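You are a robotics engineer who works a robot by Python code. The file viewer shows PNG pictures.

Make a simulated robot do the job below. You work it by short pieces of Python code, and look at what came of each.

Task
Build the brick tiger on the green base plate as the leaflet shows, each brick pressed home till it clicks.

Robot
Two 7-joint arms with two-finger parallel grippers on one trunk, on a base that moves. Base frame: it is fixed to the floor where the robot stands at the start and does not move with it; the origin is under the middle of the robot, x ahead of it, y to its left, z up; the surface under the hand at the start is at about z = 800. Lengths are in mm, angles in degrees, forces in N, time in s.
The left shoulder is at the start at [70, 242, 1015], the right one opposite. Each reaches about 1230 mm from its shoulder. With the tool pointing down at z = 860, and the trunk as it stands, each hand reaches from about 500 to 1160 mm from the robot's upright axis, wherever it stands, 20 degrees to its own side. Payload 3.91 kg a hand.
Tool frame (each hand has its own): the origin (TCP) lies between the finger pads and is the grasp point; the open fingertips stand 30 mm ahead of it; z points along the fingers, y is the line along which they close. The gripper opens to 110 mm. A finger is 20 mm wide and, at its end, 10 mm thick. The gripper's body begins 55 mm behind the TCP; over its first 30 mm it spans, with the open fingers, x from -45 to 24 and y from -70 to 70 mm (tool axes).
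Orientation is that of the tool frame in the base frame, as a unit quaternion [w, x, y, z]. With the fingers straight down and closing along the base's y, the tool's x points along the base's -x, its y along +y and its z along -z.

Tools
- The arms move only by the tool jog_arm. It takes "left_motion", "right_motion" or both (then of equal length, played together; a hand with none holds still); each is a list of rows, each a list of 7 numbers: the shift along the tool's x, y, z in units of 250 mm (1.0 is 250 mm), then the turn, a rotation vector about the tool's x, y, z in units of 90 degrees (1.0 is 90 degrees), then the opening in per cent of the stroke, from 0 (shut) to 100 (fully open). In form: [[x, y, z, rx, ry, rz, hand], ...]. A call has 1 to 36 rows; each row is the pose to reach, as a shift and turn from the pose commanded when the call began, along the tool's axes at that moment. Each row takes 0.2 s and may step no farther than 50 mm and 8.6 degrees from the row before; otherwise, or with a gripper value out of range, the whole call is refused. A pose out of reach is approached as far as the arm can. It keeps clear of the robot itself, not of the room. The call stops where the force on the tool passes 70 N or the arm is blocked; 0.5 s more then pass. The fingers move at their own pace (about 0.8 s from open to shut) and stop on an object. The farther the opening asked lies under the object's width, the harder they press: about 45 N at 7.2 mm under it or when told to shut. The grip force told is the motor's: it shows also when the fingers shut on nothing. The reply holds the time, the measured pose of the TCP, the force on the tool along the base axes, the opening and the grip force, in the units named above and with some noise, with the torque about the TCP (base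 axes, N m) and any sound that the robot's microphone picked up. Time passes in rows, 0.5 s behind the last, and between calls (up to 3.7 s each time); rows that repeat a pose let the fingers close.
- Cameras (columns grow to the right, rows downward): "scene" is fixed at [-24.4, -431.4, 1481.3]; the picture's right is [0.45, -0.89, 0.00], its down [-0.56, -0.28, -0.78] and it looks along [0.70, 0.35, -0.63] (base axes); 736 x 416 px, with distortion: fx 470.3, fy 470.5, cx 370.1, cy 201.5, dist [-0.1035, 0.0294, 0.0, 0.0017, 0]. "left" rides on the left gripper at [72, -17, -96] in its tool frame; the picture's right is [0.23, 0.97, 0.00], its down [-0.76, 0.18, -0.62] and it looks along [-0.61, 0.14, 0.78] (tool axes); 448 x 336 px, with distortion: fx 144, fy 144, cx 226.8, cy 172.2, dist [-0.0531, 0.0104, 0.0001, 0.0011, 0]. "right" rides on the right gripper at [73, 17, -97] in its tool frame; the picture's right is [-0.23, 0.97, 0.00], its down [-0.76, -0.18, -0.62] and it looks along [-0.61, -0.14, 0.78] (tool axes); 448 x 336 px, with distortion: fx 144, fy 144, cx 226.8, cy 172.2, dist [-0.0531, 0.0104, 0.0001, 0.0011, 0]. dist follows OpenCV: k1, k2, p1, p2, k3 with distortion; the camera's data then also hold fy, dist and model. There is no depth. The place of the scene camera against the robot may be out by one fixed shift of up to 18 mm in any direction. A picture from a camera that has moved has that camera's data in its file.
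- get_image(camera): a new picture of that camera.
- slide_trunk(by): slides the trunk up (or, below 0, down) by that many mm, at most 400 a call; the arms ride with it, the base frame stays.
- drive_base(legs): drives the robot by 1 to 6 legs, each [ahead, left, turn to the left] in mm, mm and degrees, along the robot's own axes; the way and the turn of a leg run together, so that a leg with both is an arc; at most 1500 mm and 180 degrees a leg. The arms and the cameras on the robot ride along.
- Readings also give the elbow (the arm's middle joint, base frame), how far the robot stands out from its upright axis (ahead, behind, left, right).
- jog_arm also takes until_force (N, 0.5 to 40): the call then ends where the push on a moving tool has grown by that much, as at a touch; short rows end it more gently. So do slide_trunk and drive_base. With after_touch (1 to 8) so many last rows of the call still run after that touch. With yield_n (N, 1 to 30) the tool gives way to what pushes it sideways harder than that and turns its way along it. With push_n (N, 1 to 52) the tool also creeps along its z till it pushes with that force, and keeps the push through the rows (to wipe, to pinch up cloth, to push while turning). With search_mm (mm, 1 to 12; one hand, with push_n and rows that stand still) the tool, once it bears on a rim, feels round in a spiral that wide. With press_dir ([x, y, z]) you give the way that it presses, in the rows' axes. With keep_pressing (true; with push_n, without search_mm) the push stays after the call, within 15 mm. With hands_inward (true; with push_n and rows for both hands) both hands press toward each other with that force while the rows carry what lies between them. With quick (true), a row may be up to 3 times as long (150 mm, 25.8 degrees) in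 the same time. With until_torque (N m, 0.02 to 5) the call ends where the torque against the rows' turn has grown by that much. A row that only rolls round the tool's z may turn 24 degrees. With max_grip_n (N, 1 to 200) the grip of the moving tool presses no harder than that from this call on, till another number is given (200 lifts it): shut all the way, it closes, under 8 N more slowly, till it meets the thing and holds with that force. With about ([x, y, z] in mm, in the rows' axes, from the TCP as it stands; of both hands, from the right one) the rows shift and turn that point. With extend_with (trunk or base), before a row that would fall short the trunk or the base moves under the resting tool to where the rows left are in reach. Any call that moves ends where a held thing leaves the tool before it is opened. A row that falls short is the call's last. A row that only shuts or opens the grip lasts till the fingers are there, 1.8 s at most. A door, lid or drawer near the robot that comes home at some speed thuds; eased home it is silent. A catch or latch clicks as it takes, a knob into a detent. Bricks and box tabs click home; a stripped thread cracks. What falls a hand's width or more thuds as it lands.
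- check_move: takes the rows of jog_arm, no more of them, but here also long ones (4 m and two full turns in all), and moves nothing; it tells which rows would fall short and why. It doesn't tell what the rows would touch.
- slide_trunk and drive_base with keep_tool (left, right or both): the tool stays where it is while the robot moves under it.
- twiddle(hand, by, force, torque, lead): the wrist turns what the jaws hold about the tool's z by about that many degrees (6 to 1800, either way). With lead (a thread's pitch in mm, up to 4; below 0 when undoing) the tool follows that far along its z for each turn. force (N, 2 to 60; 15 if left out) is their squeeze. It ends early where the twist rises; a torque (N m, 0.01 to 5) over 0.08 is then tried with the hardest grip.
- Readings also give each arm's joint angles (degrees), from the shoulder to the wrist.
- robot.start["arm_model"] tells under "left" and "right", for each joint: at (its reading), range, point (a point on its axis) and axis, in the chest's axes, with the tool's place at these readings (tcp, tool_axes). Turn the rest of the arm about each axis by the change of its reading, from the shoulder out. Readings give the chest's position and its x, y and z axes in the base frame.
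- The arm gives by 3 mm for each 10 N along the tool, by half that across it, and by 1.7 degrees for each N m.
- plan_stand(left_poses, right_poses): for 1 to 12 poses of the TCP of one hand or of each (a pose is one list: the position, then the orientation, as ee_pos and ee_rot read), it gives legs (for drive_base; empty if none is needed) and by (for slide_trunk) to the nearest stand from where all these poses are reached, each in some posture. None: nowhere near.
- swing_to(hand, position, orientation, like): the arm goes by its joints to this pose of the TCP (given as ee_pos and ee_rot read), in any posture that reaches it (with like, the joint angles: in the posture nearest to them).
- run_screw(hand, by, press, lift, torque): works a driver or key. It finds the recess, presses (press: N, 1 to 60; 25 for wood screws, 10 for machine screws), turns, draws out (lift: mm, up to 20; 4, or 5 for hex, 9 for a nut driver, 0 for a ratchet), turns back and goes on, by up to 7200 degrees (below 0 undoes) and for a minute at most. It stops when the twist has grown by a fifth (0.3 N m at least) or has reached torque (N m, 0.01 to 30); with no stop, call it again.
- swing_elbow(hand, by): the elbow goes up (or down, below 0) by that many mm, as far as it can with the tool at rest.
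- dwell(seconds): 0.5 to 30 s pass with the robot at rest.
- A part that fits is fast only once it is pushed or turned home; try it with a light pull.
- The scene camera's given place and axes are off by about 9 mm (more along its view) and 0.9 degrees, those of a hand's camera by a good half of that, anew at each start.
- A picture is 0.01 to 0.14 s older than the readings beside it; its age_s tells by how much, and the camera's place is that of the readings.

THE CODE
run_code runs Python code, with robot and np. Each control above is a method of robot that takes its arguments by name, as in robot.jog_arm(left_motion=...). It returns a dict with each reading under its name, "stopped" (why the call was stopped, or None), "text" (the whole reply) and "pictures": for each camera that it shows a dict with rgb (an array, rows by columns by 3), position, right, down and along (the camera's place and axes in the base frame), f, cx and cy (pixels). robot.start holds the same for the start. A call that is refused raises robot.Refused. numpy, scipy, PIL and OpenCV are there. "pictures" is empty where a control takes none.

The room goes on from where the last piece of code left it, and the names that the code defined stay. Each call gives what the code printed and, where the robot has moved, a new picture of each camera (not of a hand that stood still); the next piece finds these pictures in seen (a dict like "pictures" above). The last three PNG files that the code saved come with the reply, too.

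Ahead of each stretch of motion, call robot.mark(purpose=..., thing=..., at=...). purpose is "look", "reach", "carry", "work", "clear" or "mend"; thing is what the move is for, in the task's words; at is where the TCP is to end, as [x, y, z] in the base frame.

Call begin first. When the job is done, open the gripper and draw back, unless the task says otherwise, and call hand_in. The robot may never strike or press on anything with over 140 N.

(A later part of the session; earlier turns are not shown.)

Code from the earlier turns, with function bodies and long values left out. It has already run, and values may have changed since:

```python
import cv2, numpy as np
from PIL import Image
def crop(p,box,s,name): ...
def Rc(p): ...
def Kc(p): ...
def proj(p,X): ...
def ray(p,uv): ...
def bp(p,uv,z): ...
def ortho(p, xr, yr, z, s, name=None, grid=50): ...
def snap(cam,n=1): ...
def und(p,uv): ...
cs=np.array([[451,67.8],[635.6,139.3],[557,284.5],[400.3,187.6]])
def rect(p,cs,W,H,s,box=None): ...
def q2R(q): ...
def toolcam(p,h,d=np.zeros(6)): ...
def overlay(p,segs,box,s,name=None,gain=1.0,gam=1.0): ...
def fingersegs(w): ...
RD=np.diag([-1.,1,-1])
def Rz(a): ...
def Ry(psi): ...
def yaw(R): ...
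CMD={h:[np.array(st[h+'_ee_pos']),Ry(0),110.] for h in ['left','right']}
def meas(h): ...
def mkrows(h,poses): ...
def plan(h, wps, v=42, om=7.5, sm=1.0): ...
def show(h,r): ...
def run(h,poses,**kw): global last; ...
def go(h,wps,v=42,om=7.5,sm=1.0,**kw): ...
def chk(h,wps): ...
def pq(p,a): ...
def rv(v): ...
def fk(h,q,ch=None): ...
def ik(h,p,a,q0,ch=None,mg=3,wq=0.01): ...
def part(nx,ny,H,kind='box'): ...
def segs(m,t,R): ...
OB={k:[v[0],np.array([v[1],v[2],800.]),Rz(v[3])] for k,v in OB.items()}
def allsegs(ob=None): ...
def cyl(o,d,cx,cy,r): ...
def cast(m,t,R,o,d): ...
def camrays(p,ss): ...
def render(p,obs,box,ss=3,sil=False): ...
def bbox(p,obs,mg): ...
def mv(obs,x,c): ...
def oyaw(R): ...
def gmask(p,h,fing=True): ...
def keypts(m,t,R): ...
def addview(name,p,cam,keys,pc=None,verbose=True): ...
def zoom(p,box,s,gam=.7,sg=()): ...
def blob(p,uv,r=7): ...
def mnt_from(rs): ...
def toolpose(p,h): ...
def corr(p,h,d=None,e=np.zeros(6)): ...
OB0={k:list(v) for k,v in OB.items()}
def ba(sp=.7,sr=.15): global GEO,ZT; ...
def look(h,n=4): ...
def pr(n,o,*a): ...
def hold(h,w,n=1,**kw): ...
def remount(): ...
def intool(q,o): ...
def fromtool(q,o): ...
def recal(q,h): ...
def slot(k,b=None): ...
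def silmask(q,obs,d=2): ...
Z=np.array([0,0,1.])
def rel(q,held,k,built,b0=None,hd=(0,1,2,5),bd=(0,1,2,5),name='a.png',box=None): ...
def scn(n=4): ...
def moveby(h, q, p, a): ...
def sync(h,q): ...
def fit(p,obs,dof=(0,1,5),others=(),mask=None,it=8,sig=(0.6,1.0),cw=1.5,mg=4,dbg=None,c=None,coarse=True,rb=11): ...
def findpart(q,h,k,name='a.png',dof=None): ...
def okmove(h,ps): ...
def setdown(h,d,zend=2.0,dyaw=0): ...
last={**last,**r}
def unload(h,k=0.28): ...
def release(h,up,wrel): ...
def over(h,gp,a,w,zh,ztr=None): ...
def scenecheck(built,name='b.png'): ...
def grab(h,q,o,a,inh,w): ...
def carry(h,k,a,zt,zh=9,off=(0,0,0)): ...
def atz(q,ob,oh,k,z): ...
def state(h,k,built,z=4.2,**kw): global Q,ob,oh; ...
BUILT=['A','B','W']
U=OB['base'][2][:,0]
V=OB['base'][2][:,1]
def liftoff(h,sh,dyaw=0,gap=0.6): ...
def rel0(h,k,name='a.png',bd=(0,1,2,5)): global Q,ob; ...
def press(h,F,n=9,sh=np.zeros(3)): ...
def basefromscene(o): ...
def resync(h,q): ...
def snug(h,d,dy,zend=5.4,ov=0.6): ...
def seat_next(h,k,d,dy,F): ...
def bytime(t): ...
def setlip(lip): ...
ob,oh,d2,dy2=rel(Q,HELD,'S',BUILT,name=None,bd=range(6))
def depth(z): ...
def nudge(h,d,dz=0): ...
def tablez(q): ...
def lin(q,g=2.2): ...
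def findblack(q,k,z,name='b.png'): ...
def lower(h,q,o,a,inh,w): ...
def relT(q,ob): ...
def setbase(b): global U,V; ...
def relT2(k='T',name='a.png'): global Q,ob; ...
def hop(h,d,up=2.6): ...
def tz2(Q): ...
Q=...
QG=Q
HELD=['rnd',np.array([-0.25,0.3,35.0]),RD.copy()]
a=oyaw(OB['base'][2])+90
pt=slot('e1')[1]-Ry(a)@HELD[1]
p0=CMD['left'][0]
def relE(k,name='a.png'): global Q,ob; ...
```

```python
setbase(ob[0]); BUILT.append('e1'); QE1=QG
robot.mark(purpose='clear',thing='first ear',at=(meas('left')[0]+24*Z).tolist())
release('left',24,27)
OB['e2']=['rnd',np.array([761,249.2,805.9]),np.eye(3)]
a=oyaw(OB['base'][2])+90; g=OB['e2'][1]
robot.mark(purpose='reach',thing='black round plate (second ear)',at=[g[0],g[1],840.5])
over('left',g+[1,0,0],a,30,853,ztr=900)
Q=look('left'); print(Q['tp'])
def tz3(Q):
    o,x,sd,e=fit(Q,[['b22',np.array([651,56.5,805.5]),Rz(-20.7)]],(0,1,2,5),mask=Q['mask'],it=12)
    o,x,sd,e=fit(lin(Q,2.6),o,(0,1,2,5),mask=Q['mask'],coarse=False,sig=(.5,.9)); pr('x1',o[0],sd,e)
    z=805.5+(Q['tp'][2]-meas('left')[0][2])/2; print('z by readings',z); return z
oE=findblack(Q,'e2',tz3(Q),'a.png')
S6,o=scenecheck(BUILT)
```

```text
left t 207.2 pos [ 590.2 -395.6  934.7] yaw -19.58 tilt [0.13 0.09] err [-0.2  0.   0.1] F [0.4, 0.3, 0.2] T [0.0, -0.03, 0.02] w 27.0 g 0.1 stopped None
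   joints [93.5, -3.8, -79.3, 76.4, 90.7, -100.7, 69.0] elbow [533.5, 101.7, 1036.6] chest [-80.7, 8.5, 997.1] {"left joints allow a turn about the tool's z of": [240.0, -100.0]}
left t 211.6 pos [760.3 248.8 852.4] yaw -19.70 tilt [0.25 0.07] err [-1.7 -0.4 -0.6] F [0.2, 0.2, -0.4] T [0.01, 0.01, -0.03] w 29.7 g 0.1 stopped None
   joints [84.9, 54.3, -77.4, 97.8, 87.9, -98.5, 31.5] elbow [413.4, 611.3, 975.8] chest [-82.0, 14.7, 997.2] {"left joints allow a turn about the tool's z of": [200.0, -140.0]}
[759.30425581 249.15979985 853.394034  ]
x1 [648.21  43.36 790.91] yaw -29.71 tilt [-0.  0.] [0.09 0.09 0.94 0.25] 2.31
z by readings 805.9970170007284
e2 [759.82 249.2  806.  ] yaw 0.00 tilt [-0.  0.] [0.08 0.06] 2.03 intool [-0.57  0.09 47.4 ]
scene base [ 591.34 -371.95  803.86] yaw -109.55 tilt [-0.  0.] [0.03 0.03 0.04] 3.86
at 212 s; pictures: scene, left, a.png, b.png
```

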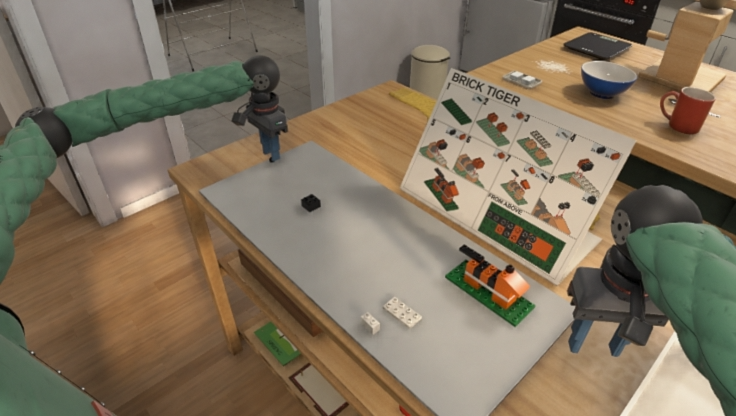

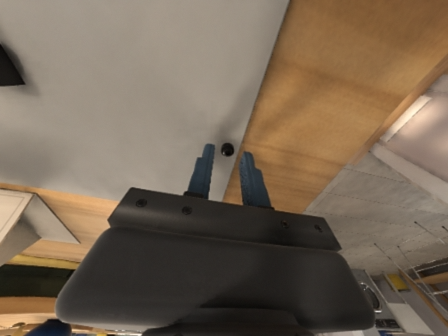

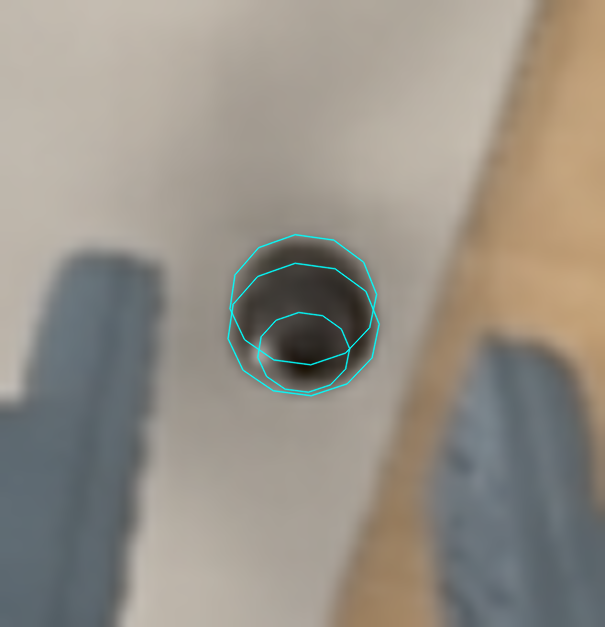

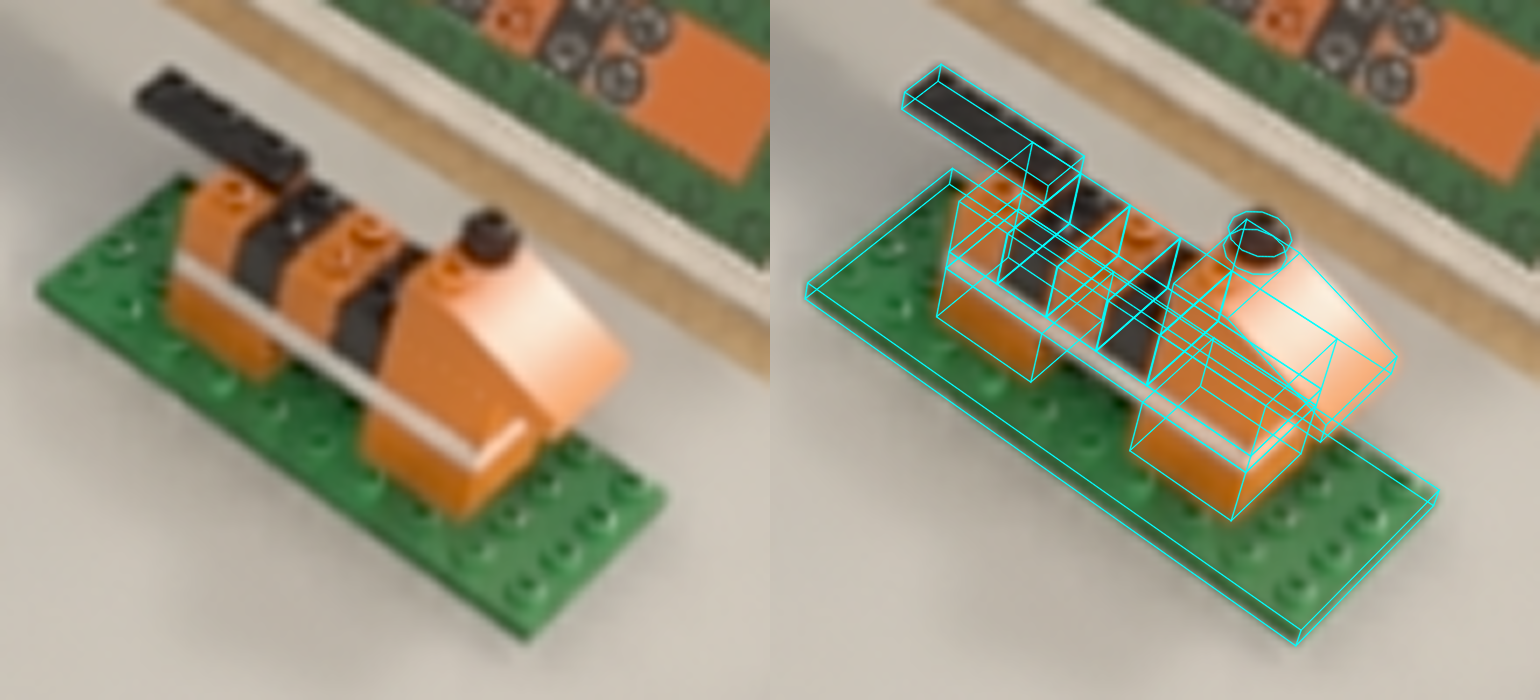

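```python
def tz3(Q): return 805.5+(Q['tp'][2]-meas('left')[0][2])/2
lower('left',Q,oE,a,(-0.6,0.3,34.5),30)
Q=look('left'); oE=findblack(Q,'e2',tz3(Q)); ih=intool(Q,oE)[1]
dz=0.9 if last['left_force'][2]>1.5 else 0
run('left',[(CMD['left'][0]+dz*Z,CMD['left'][1],0)])
Q=look('left'); oE=findblack(Q,'e2',tz3(Q)); resync('left',Q); QG=Q
assert 13<last['left_gripper_width']<16.5
ih=intool(Q,oE)[1]; HELD=['rnd',np.array([ih[0]+.25,0.2,ih[2]]),RD.copy()]
a=oyaw(OB['base'][2])+90; pt=slot('e2')[1]-Ry(a)@HELD[1]; p0=CMD['left'][0]
robot.mark(purpose='carry',thing='black round plate (second ear)',at=pt.tolist())
run('left',okmove('left',plan('left',[(p0+70*Z,None,0,28),(pt+30*Z-2*V,a,0,44),(pt+13*Z-2*V,a,0,12)])))
d=relE('e2')
```

```text
left t 212.9 pos [759.5 248.7 841.4] yaw -19.70 tilt [0.27 0.19] err [-2.4 -0.5  1.3] F [0.2, 0.3, 0.4] T [0.03, 0.01, -0.02] w 29.7 g 0.1 stopped None
   joints [84.0, 54.3, -77.6, 97.8, 87.2, -97.7, 31.5] elbow [415.0, 609.8, 970.4] chest [-82.0, 14.7, 997.2] {"left joints allow a turn about the tool's z of": [200.0, -140.0]}
e2 [761.65 248.71 805.73] yaw 0.00 tilt [-0.  0.] [0.07 0.06] 1.48 intool [-0.91  1.2  36.13]
left t 213.6 pos [759.8 248.8 841.1] yaw -19.70 tilt [0.27 0.19] err [-2.1 -0.4  1. ] F [0.0, 0.2, -0.8] T [0.0, -0.02, -0.02] w 14.6 g 45.2 stopped None
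   joints [84.0, 54.2, -77.6, 97.8, 87.2, -97.7, 31.4] elbow [415.0, 609.8, 970.4] chest [-82.0, 14.7, 997.2] {'left_mean force': [0.06, 0.03, -0.24], 'right_mean force': [0.23, 0.1, -0.24], "left joints allow a turn about the tool's z of": [200.0, -140.0]}
e2 [761.52 248.08 805.74] yaw 0.00 tilt [-0.  0.] [0.07 0.1 ] 0.97 intool [-0.65  0.39 35.84]
left t 218.4 pos [ 573.7 -388.7  923.6] yaw -19.58 tilt [-0.02 -0.11] err [ 1.  1. -1.] F [-0.4, -0.3, -1.0] T [0.02, 0.02, -0.04] w 14.6 g 45.5 stopped None
   joints [92.8, -2.7, -80.0, 80.0, 90.4, -99.8, 71.4] elbow [537.4, 112.5, 1033.8] chest [-81.6, 9.0, 1000.3] {"left joints allow a turn about the tool's z of": [240.0, -100.0]}
base [ 590.13 -369.87  804.45] yaw -109.67 tilt [0.45 0.63] [0.05 0.04 0.1  0.05 0.07 0.03] 5.73 REL [-0.8  -1.79 12.65]
base [ 590.07 -369.99  804.83] yaw -109.67 tilt [0.39 0.55] [0.05 0.04 0.1  0.05 0.07 0.03] 5.22 REL [-0.87 -1.63 12.28]
held [-0.03  0.49 35.84]
at 218 s; pictures: scene, left, b.png, a.png
```

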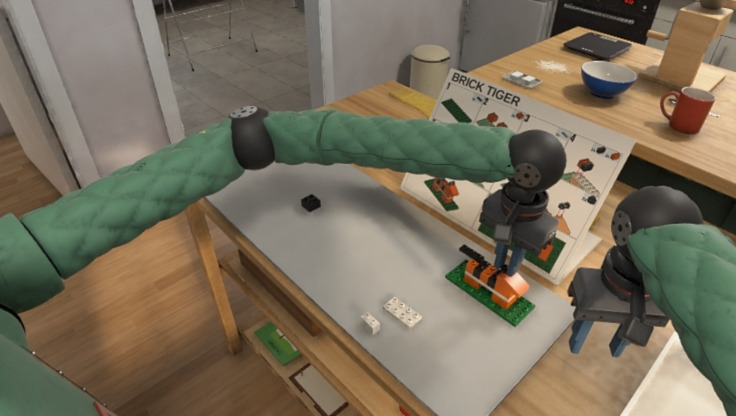

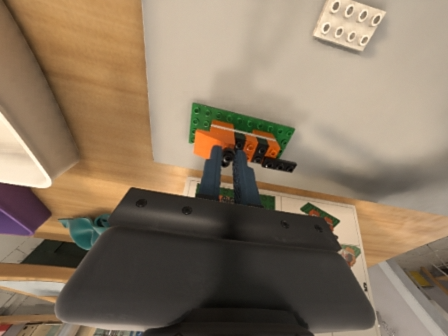

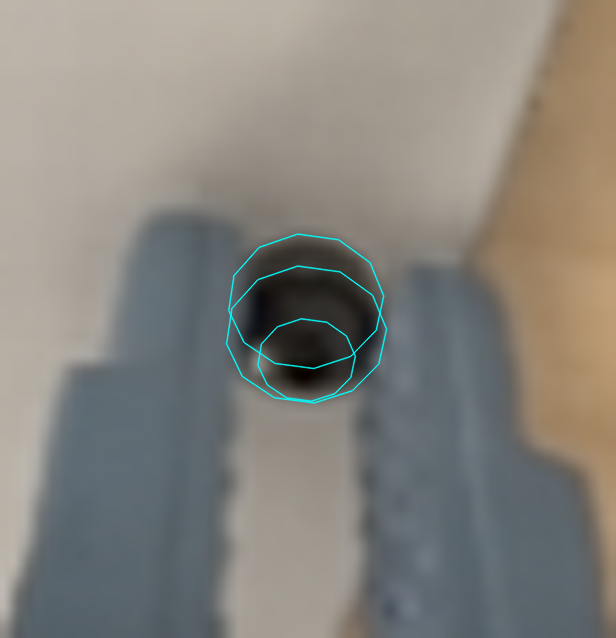

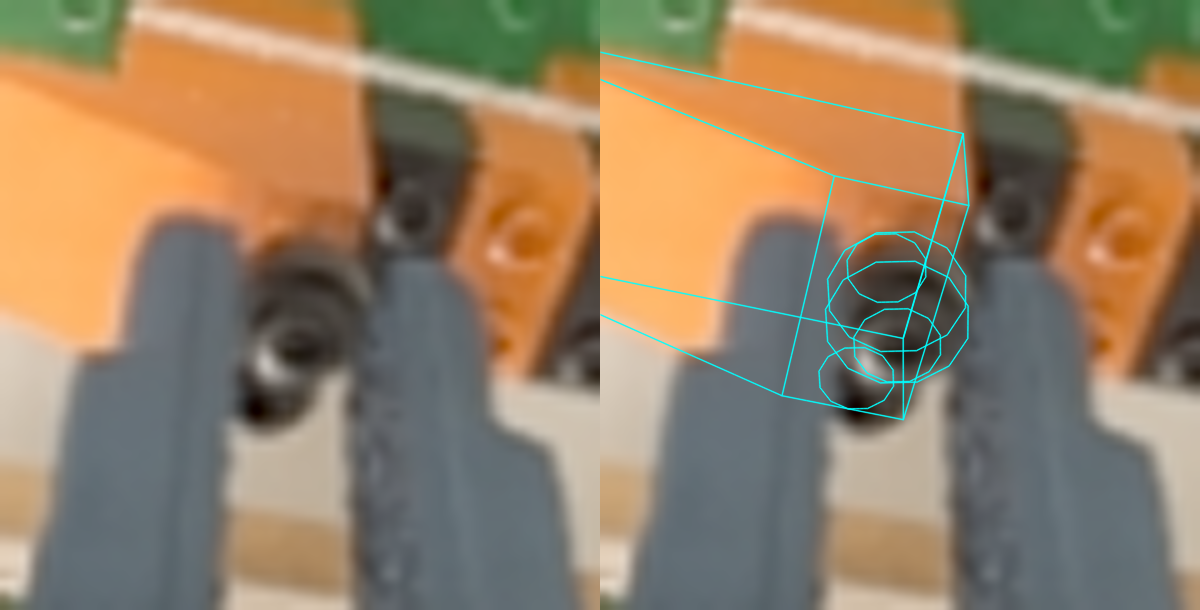

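```python
HELD[1]=np.array([-0.15,0.35,35.84])
robot.mark(purpose='work',thing='press the second ear home',at=(CMD['left'][0]+U+1.9*V-12.5*Z).tolist())
p=CMD['left'][0]; R_=CMD['left'][1]
run('left',[(p+.6*U+.5*V-3.5*Z,R_,0),(p+.95*U+1.0*V-6.8*Z,R_,0),(p+.95*U+1.8*V-7.5*Z,R_,0)])
d=relE('e2')
if np.abs(d[:2]).max()<.45:
    nudge('left',d*.6,d[2]-2.0); d=relE('e2')
```

```text
left t 219.2 pos [ 575.4 -392.1  916.8] yaw -19.58 tilt [ 0.11 -0.02] err [ 1.3 -0.9 -0.3] F [-0.5, -0.3, 0.3] T [0.01, 0.02, -0.01] w 14.6 g 45.2 stopped None
   joints [92.4, -2.8, -80.3, 79.8, 90.0, -99.5, 71.3] elbow [536.4, 107.7, 1028.2] chest [-81.4, 9.0, 1000.3] {"left joints allow a turn about the tool's z of": [240.0, -100.0]}
base [ 590.23 -371.56  805.38] yaw -109.73 tilt [0.36 0.57] [0.05 0.04 0.09 0.05 0.06 0.03] 5.7 REL [-0.04 -0.24  5.2 ]
base [ 590.16 -371.65  805.73] yaw -109.73 tilt [0.32 0.53] [0.05 0.04 0.1  0.05 0.07 0.03] 4.98 REL [-0.11 -0.15  4.85]
held [-0.88  0.26 35.84]
left t 219.7 pos [ 575.1 -391.   913.5] yaw -19.58 tilt [ 0.11 -0.02] err [ 0.9  0.3 -0.6] F [-0.5, 0.4, 0.7] T [0.02, 0.03, 0.0] w 14.6 g 45.1 stopped None
   joints [92.2, -2.9, -80.4, 79.7, 89.9, -99.4, 71.3] elbow [537.6, 108.4, 1029.6] chest [-81.5, 9.1, 1000.3] {"left joints allow a turn about the tool's z of": [240.0, -100.0]}
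base [ 590.62 -370.96  803.79] yaw -109.58 tilt [0.61 0.49] [0.04 0.04 0.09 0.05 0.06 0.03] 5.55 REL [-0.3  -0.29  2.97]
base [ 590.57 -371.06  804.11] yaw -109.58 tilt [0.54 0.47] [0.05 0.04 0.09 0.05 0.06 0.03] 4.7 REL [-0.33 -0.21  2.63]
held [ 0.38  1.64 35.84]
at 220 s; pictures: scene, left, a.png
```

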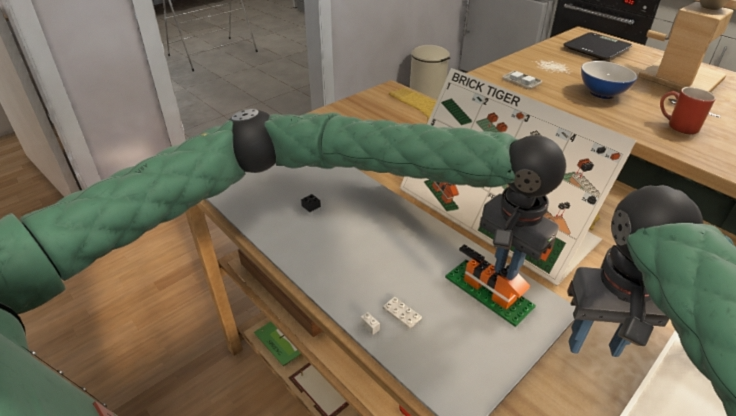

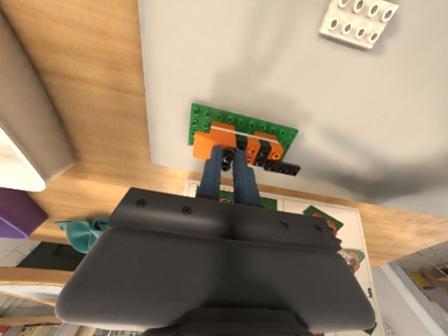

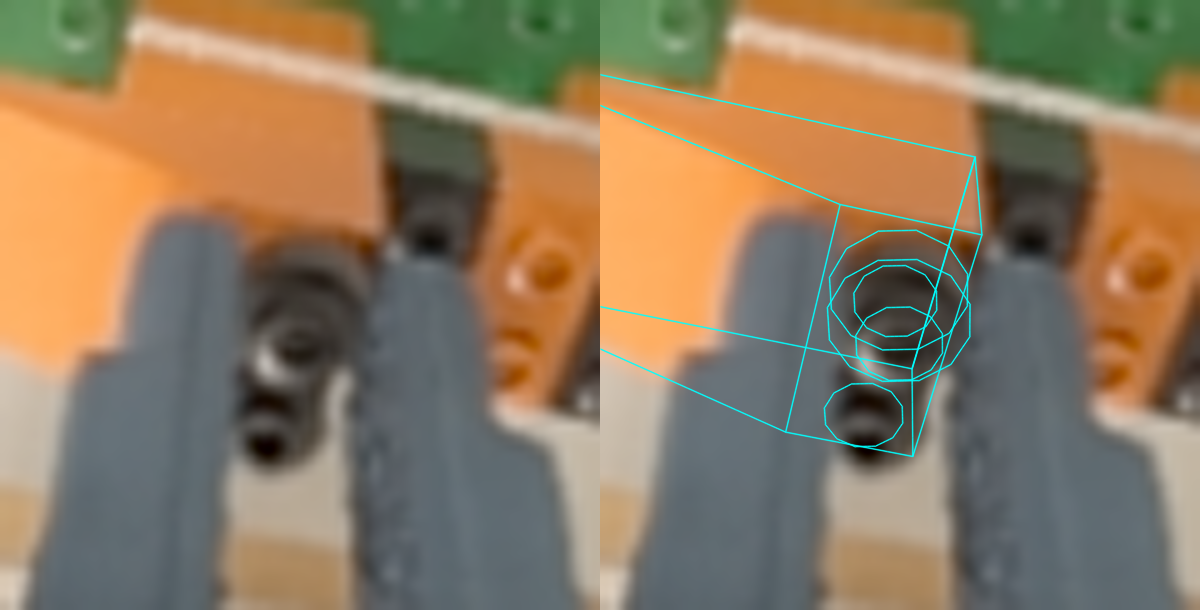

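```python
r=press('left',15,8); d=relE('e2')
```

```text
left t 221.5 pos [ 575.7 -390.7  910.5] yaw -19.58 tilt [ 0.11 -0.02] err [ 1.5  0.6 -3.6] F [-0.8, 2.8, 13.9] T [0.07, 0.02, 0.0] w 14.6 g 45.3 stopped None
   joints [91.9, -2.9, -80.5, 79.6, 89.7, -99.3, 71.1] elbow [535.7, 107.1, 1026.2] chest [-82.5, 10.4, 1000.0] {'left_mean force': [-0.71, 0.36, 11.73], 'right_mean force': [-0.02, -0.32, -0.01], "left joints allow a turn about the tool's z of": [240.0, -100.0], 'heard': 'click'}
base [ 590.5  -370.2   805.36] yaw -109.48 tilt [0.51 0.54] [0.04 0.04 0.09 0.05 0.06 0.03] 5.83 REL [-0.3  -0.26 -0.17]
base [ 590.46 -370.29  805.76] yaw -109.48 tilt [0.42 0.45] [0.04 0.04 0.09 0.05 0.06 0.03] 5.11 REL [-0.32 -0.11 -0.59]
held [-2.28 -1.13 35.84]
at 222 s; pictures: scene, left, a.png
```

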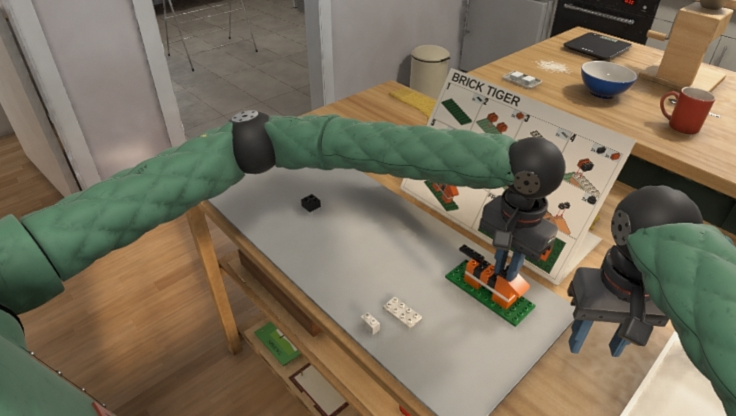

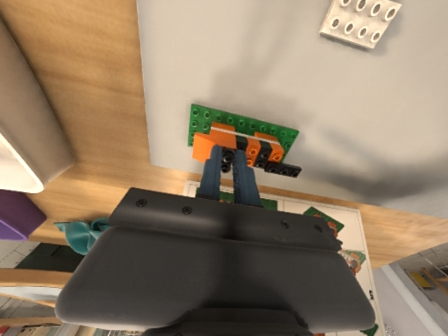

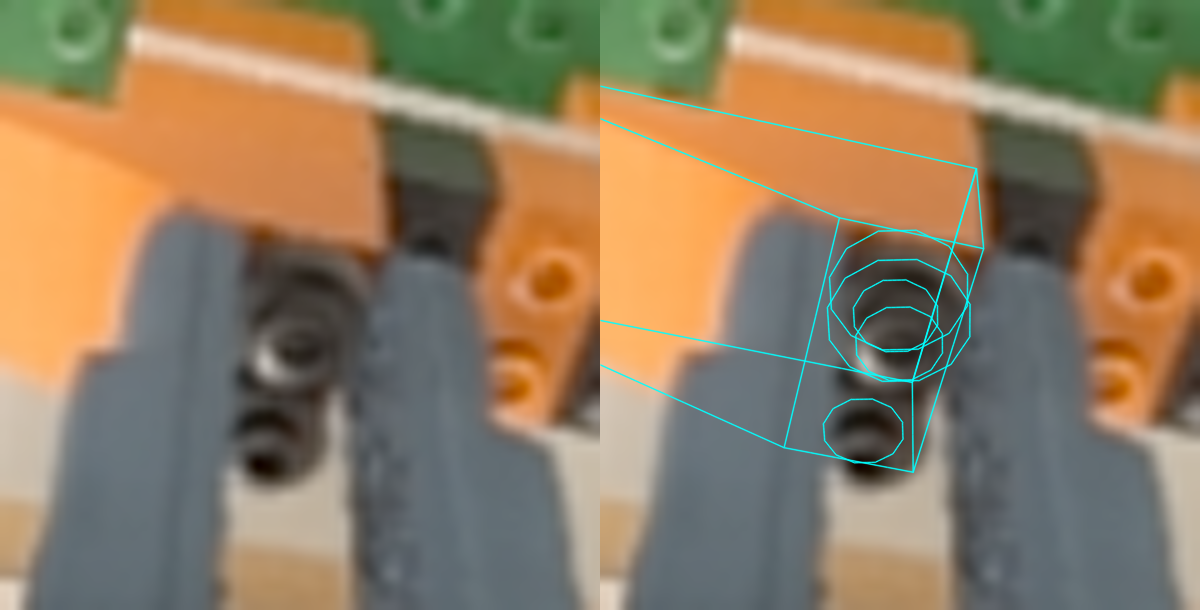

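```python
setbase(ob[0]); BUILT.append('e2')
robot.mark(purpose='clear',thing='finished tiger',at=[610,-130,1030])
release('left',36,60)
QF=look('left')
run('left',okmove('left',plan('left',[([610,-130,1030],-50,110)])))
S7,o=scenecheck(BUILT)
al,x,sd,e=fit(QF,[slot(k) for k in ['base']+BUILT],range(6),mask=QF['mask'],it=12); pr('base',al[0],sd,e)
box=bbox(QF,al,10); overlay(QF,[],box,9,'a.png',gam=.65)
# height of each part against the leaflet's layout, from the scene camera
for j,k in enumerate(['base']+BUILT):
    o2,x,sd,e=fit(S7,[o[j]],(2,),others=o[:j]+o[j+1:],coarse=False); print(k,round(x[2],2),sd,end=' | ')
for k in ['x1','x2','x3']:
    o2,x,sd,e=fit(S7,[OB0[k]]); print('\n',k,x.round(1))
Image.fromarray(rect(S7['raw'],cs,420,300,3)).save('c.png')
```

```text
left t 223.2 pos [ 575.  -392.4  945.9] yaw -19.58 tilt [0. 0.] err [-0.7 -1.7 -0.6] F [0.4, 0.1, -0.4] T [0.01, 0.02, 0.03] w 59.7 g 0.1 stopped None
   joints [93.6, -3.3, -78.5, 78.9, 90.9, -101.2, 71.1] elbow [531.5, 100.9, 1041.3] chest [-81.1, 10.4, 1000.1] {"left joints allow a turn about the tool's z of": [240.0, -100.0]}
left t 225.5 pos [ 609.5 -130.3 1028.9] yaw -49.90 tilt [ 0.31 -0.14] err [-0.5 -0.3 -1.1] F [0.1, 0.8, -0.3] T [-0.01, -0.03, -0.01] w 110.2 g 0.3 stopped None
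   joints [103.8, 23.8, -82.4, 99.4, 104.2, -100.6, 35.9] elbow [529.9, 356.6, 1127.0] chest [-80.9, 11.9, 996.9] {"left joints allow a turn about the tool's z of": [210.0, -140.0]}
scene base [ 591.72 -372.46  803.86] yaw -109.32 tilt [-0.  0.] [0.03 0.03 0.04] 3.83
base [ 590.14 -372.4   805.7 ] yaw -109.66 tilt [0.09 0.66] [0.05 0.03 0.11 0.05 0.07 0.03] 3.66
base -0.24 [0.06] | A -1.73 [1.05] | B 0.22 [0.27] | W 0.29 [0.07] | o1 0.92 [0.24] | k1 0.18 [0.14] | o2 0.2 [0.16] | k2 0.15 [0.13] | C 0.93 [0.37] | S 0.71 [0.1] | T -0.5 [0.09] | e1 0.4 [0.27] | e2 0.19 [0.26] | 
 x1 [ 0.3 -0.2  0.   0.   0.  -1.2]

 x2 [ 0.1 -0.   0.   0.   0.   0.1]

 x3 [-0.   0.2  0.   0.   0.   0. ]
at 225 s; pictures: scene, left, b.png, a.png, c.png
```

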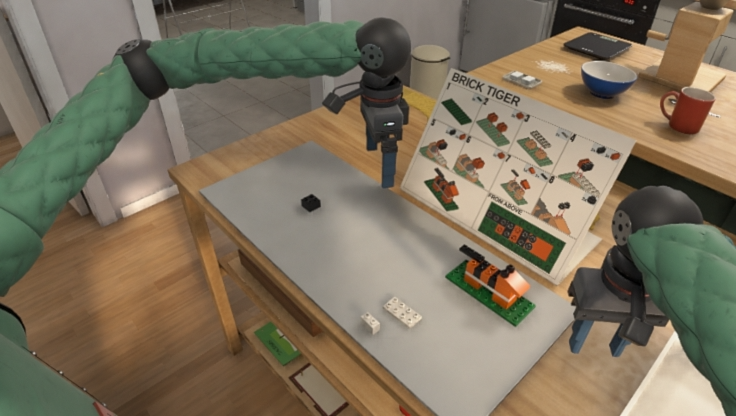

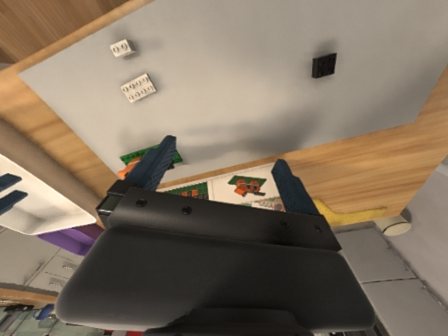

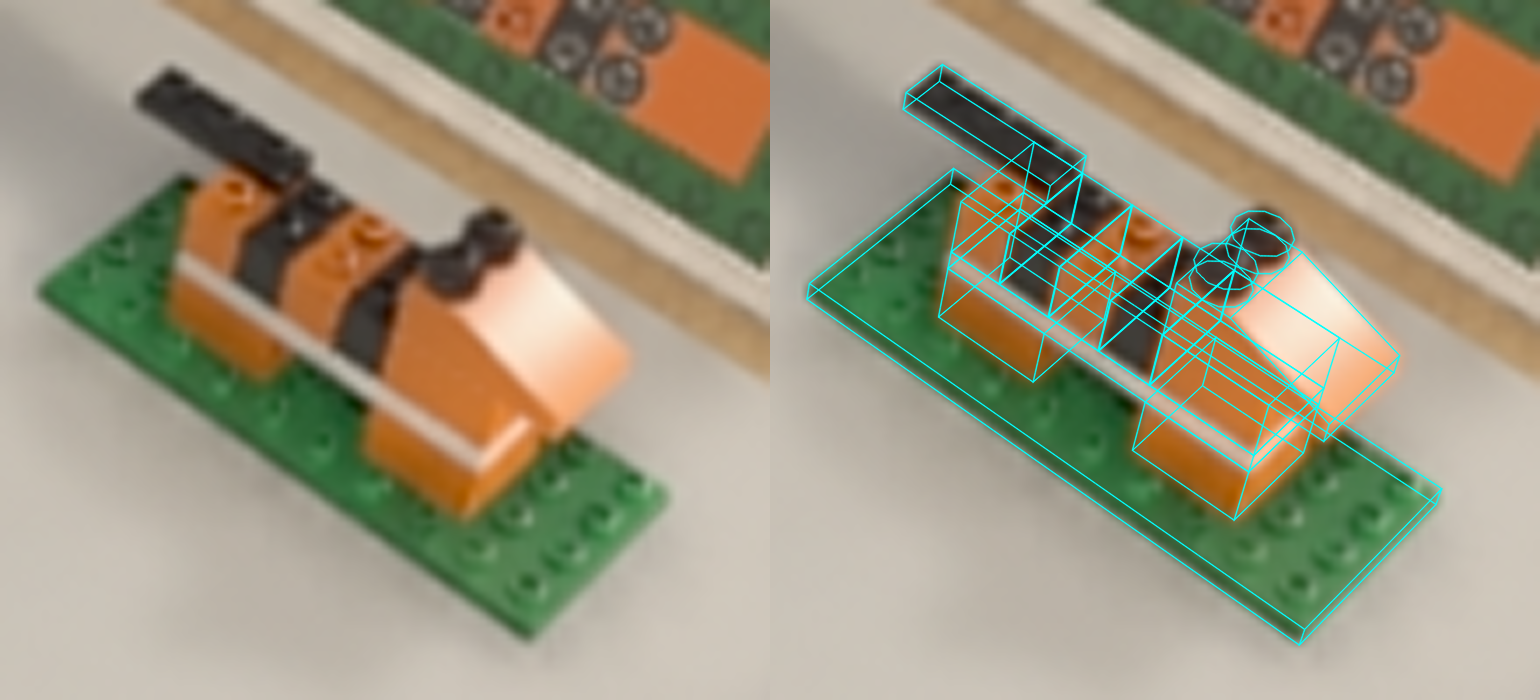

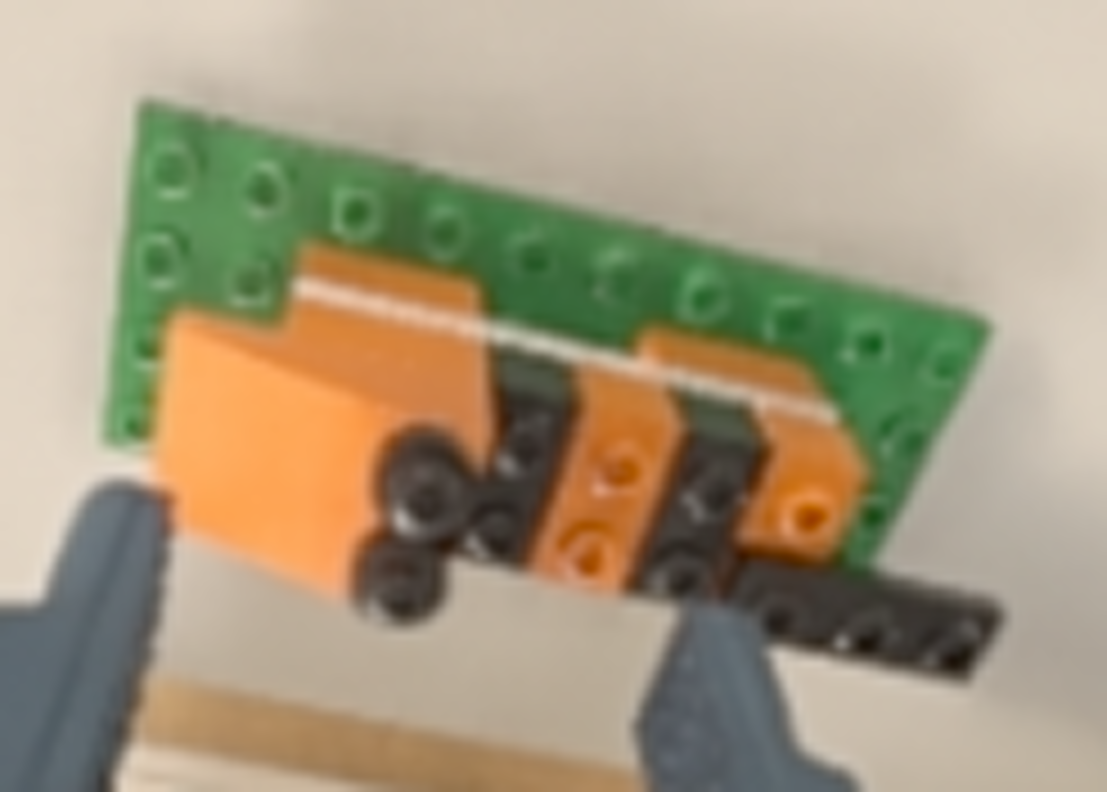

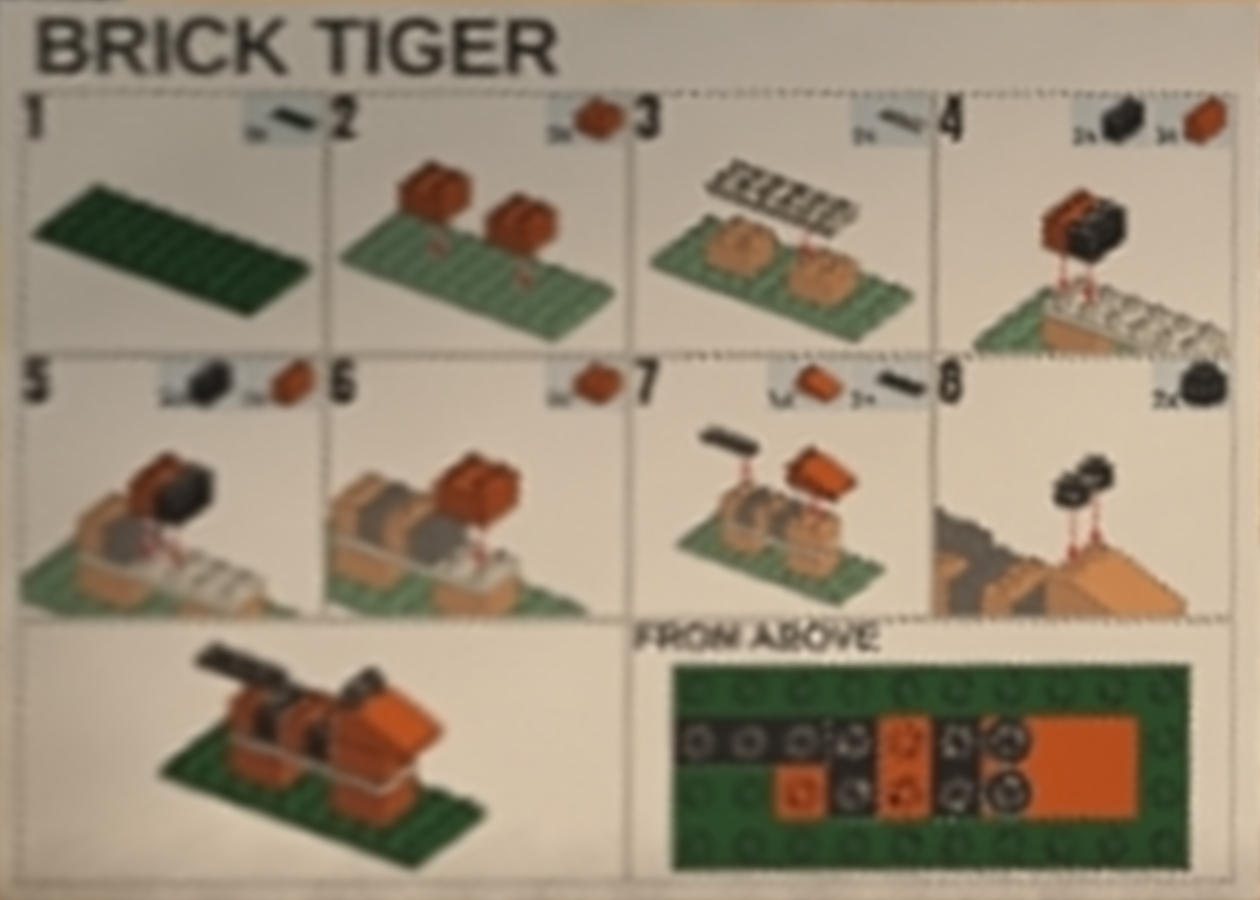

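Request:
hand_in()

```text
Handed in.
```

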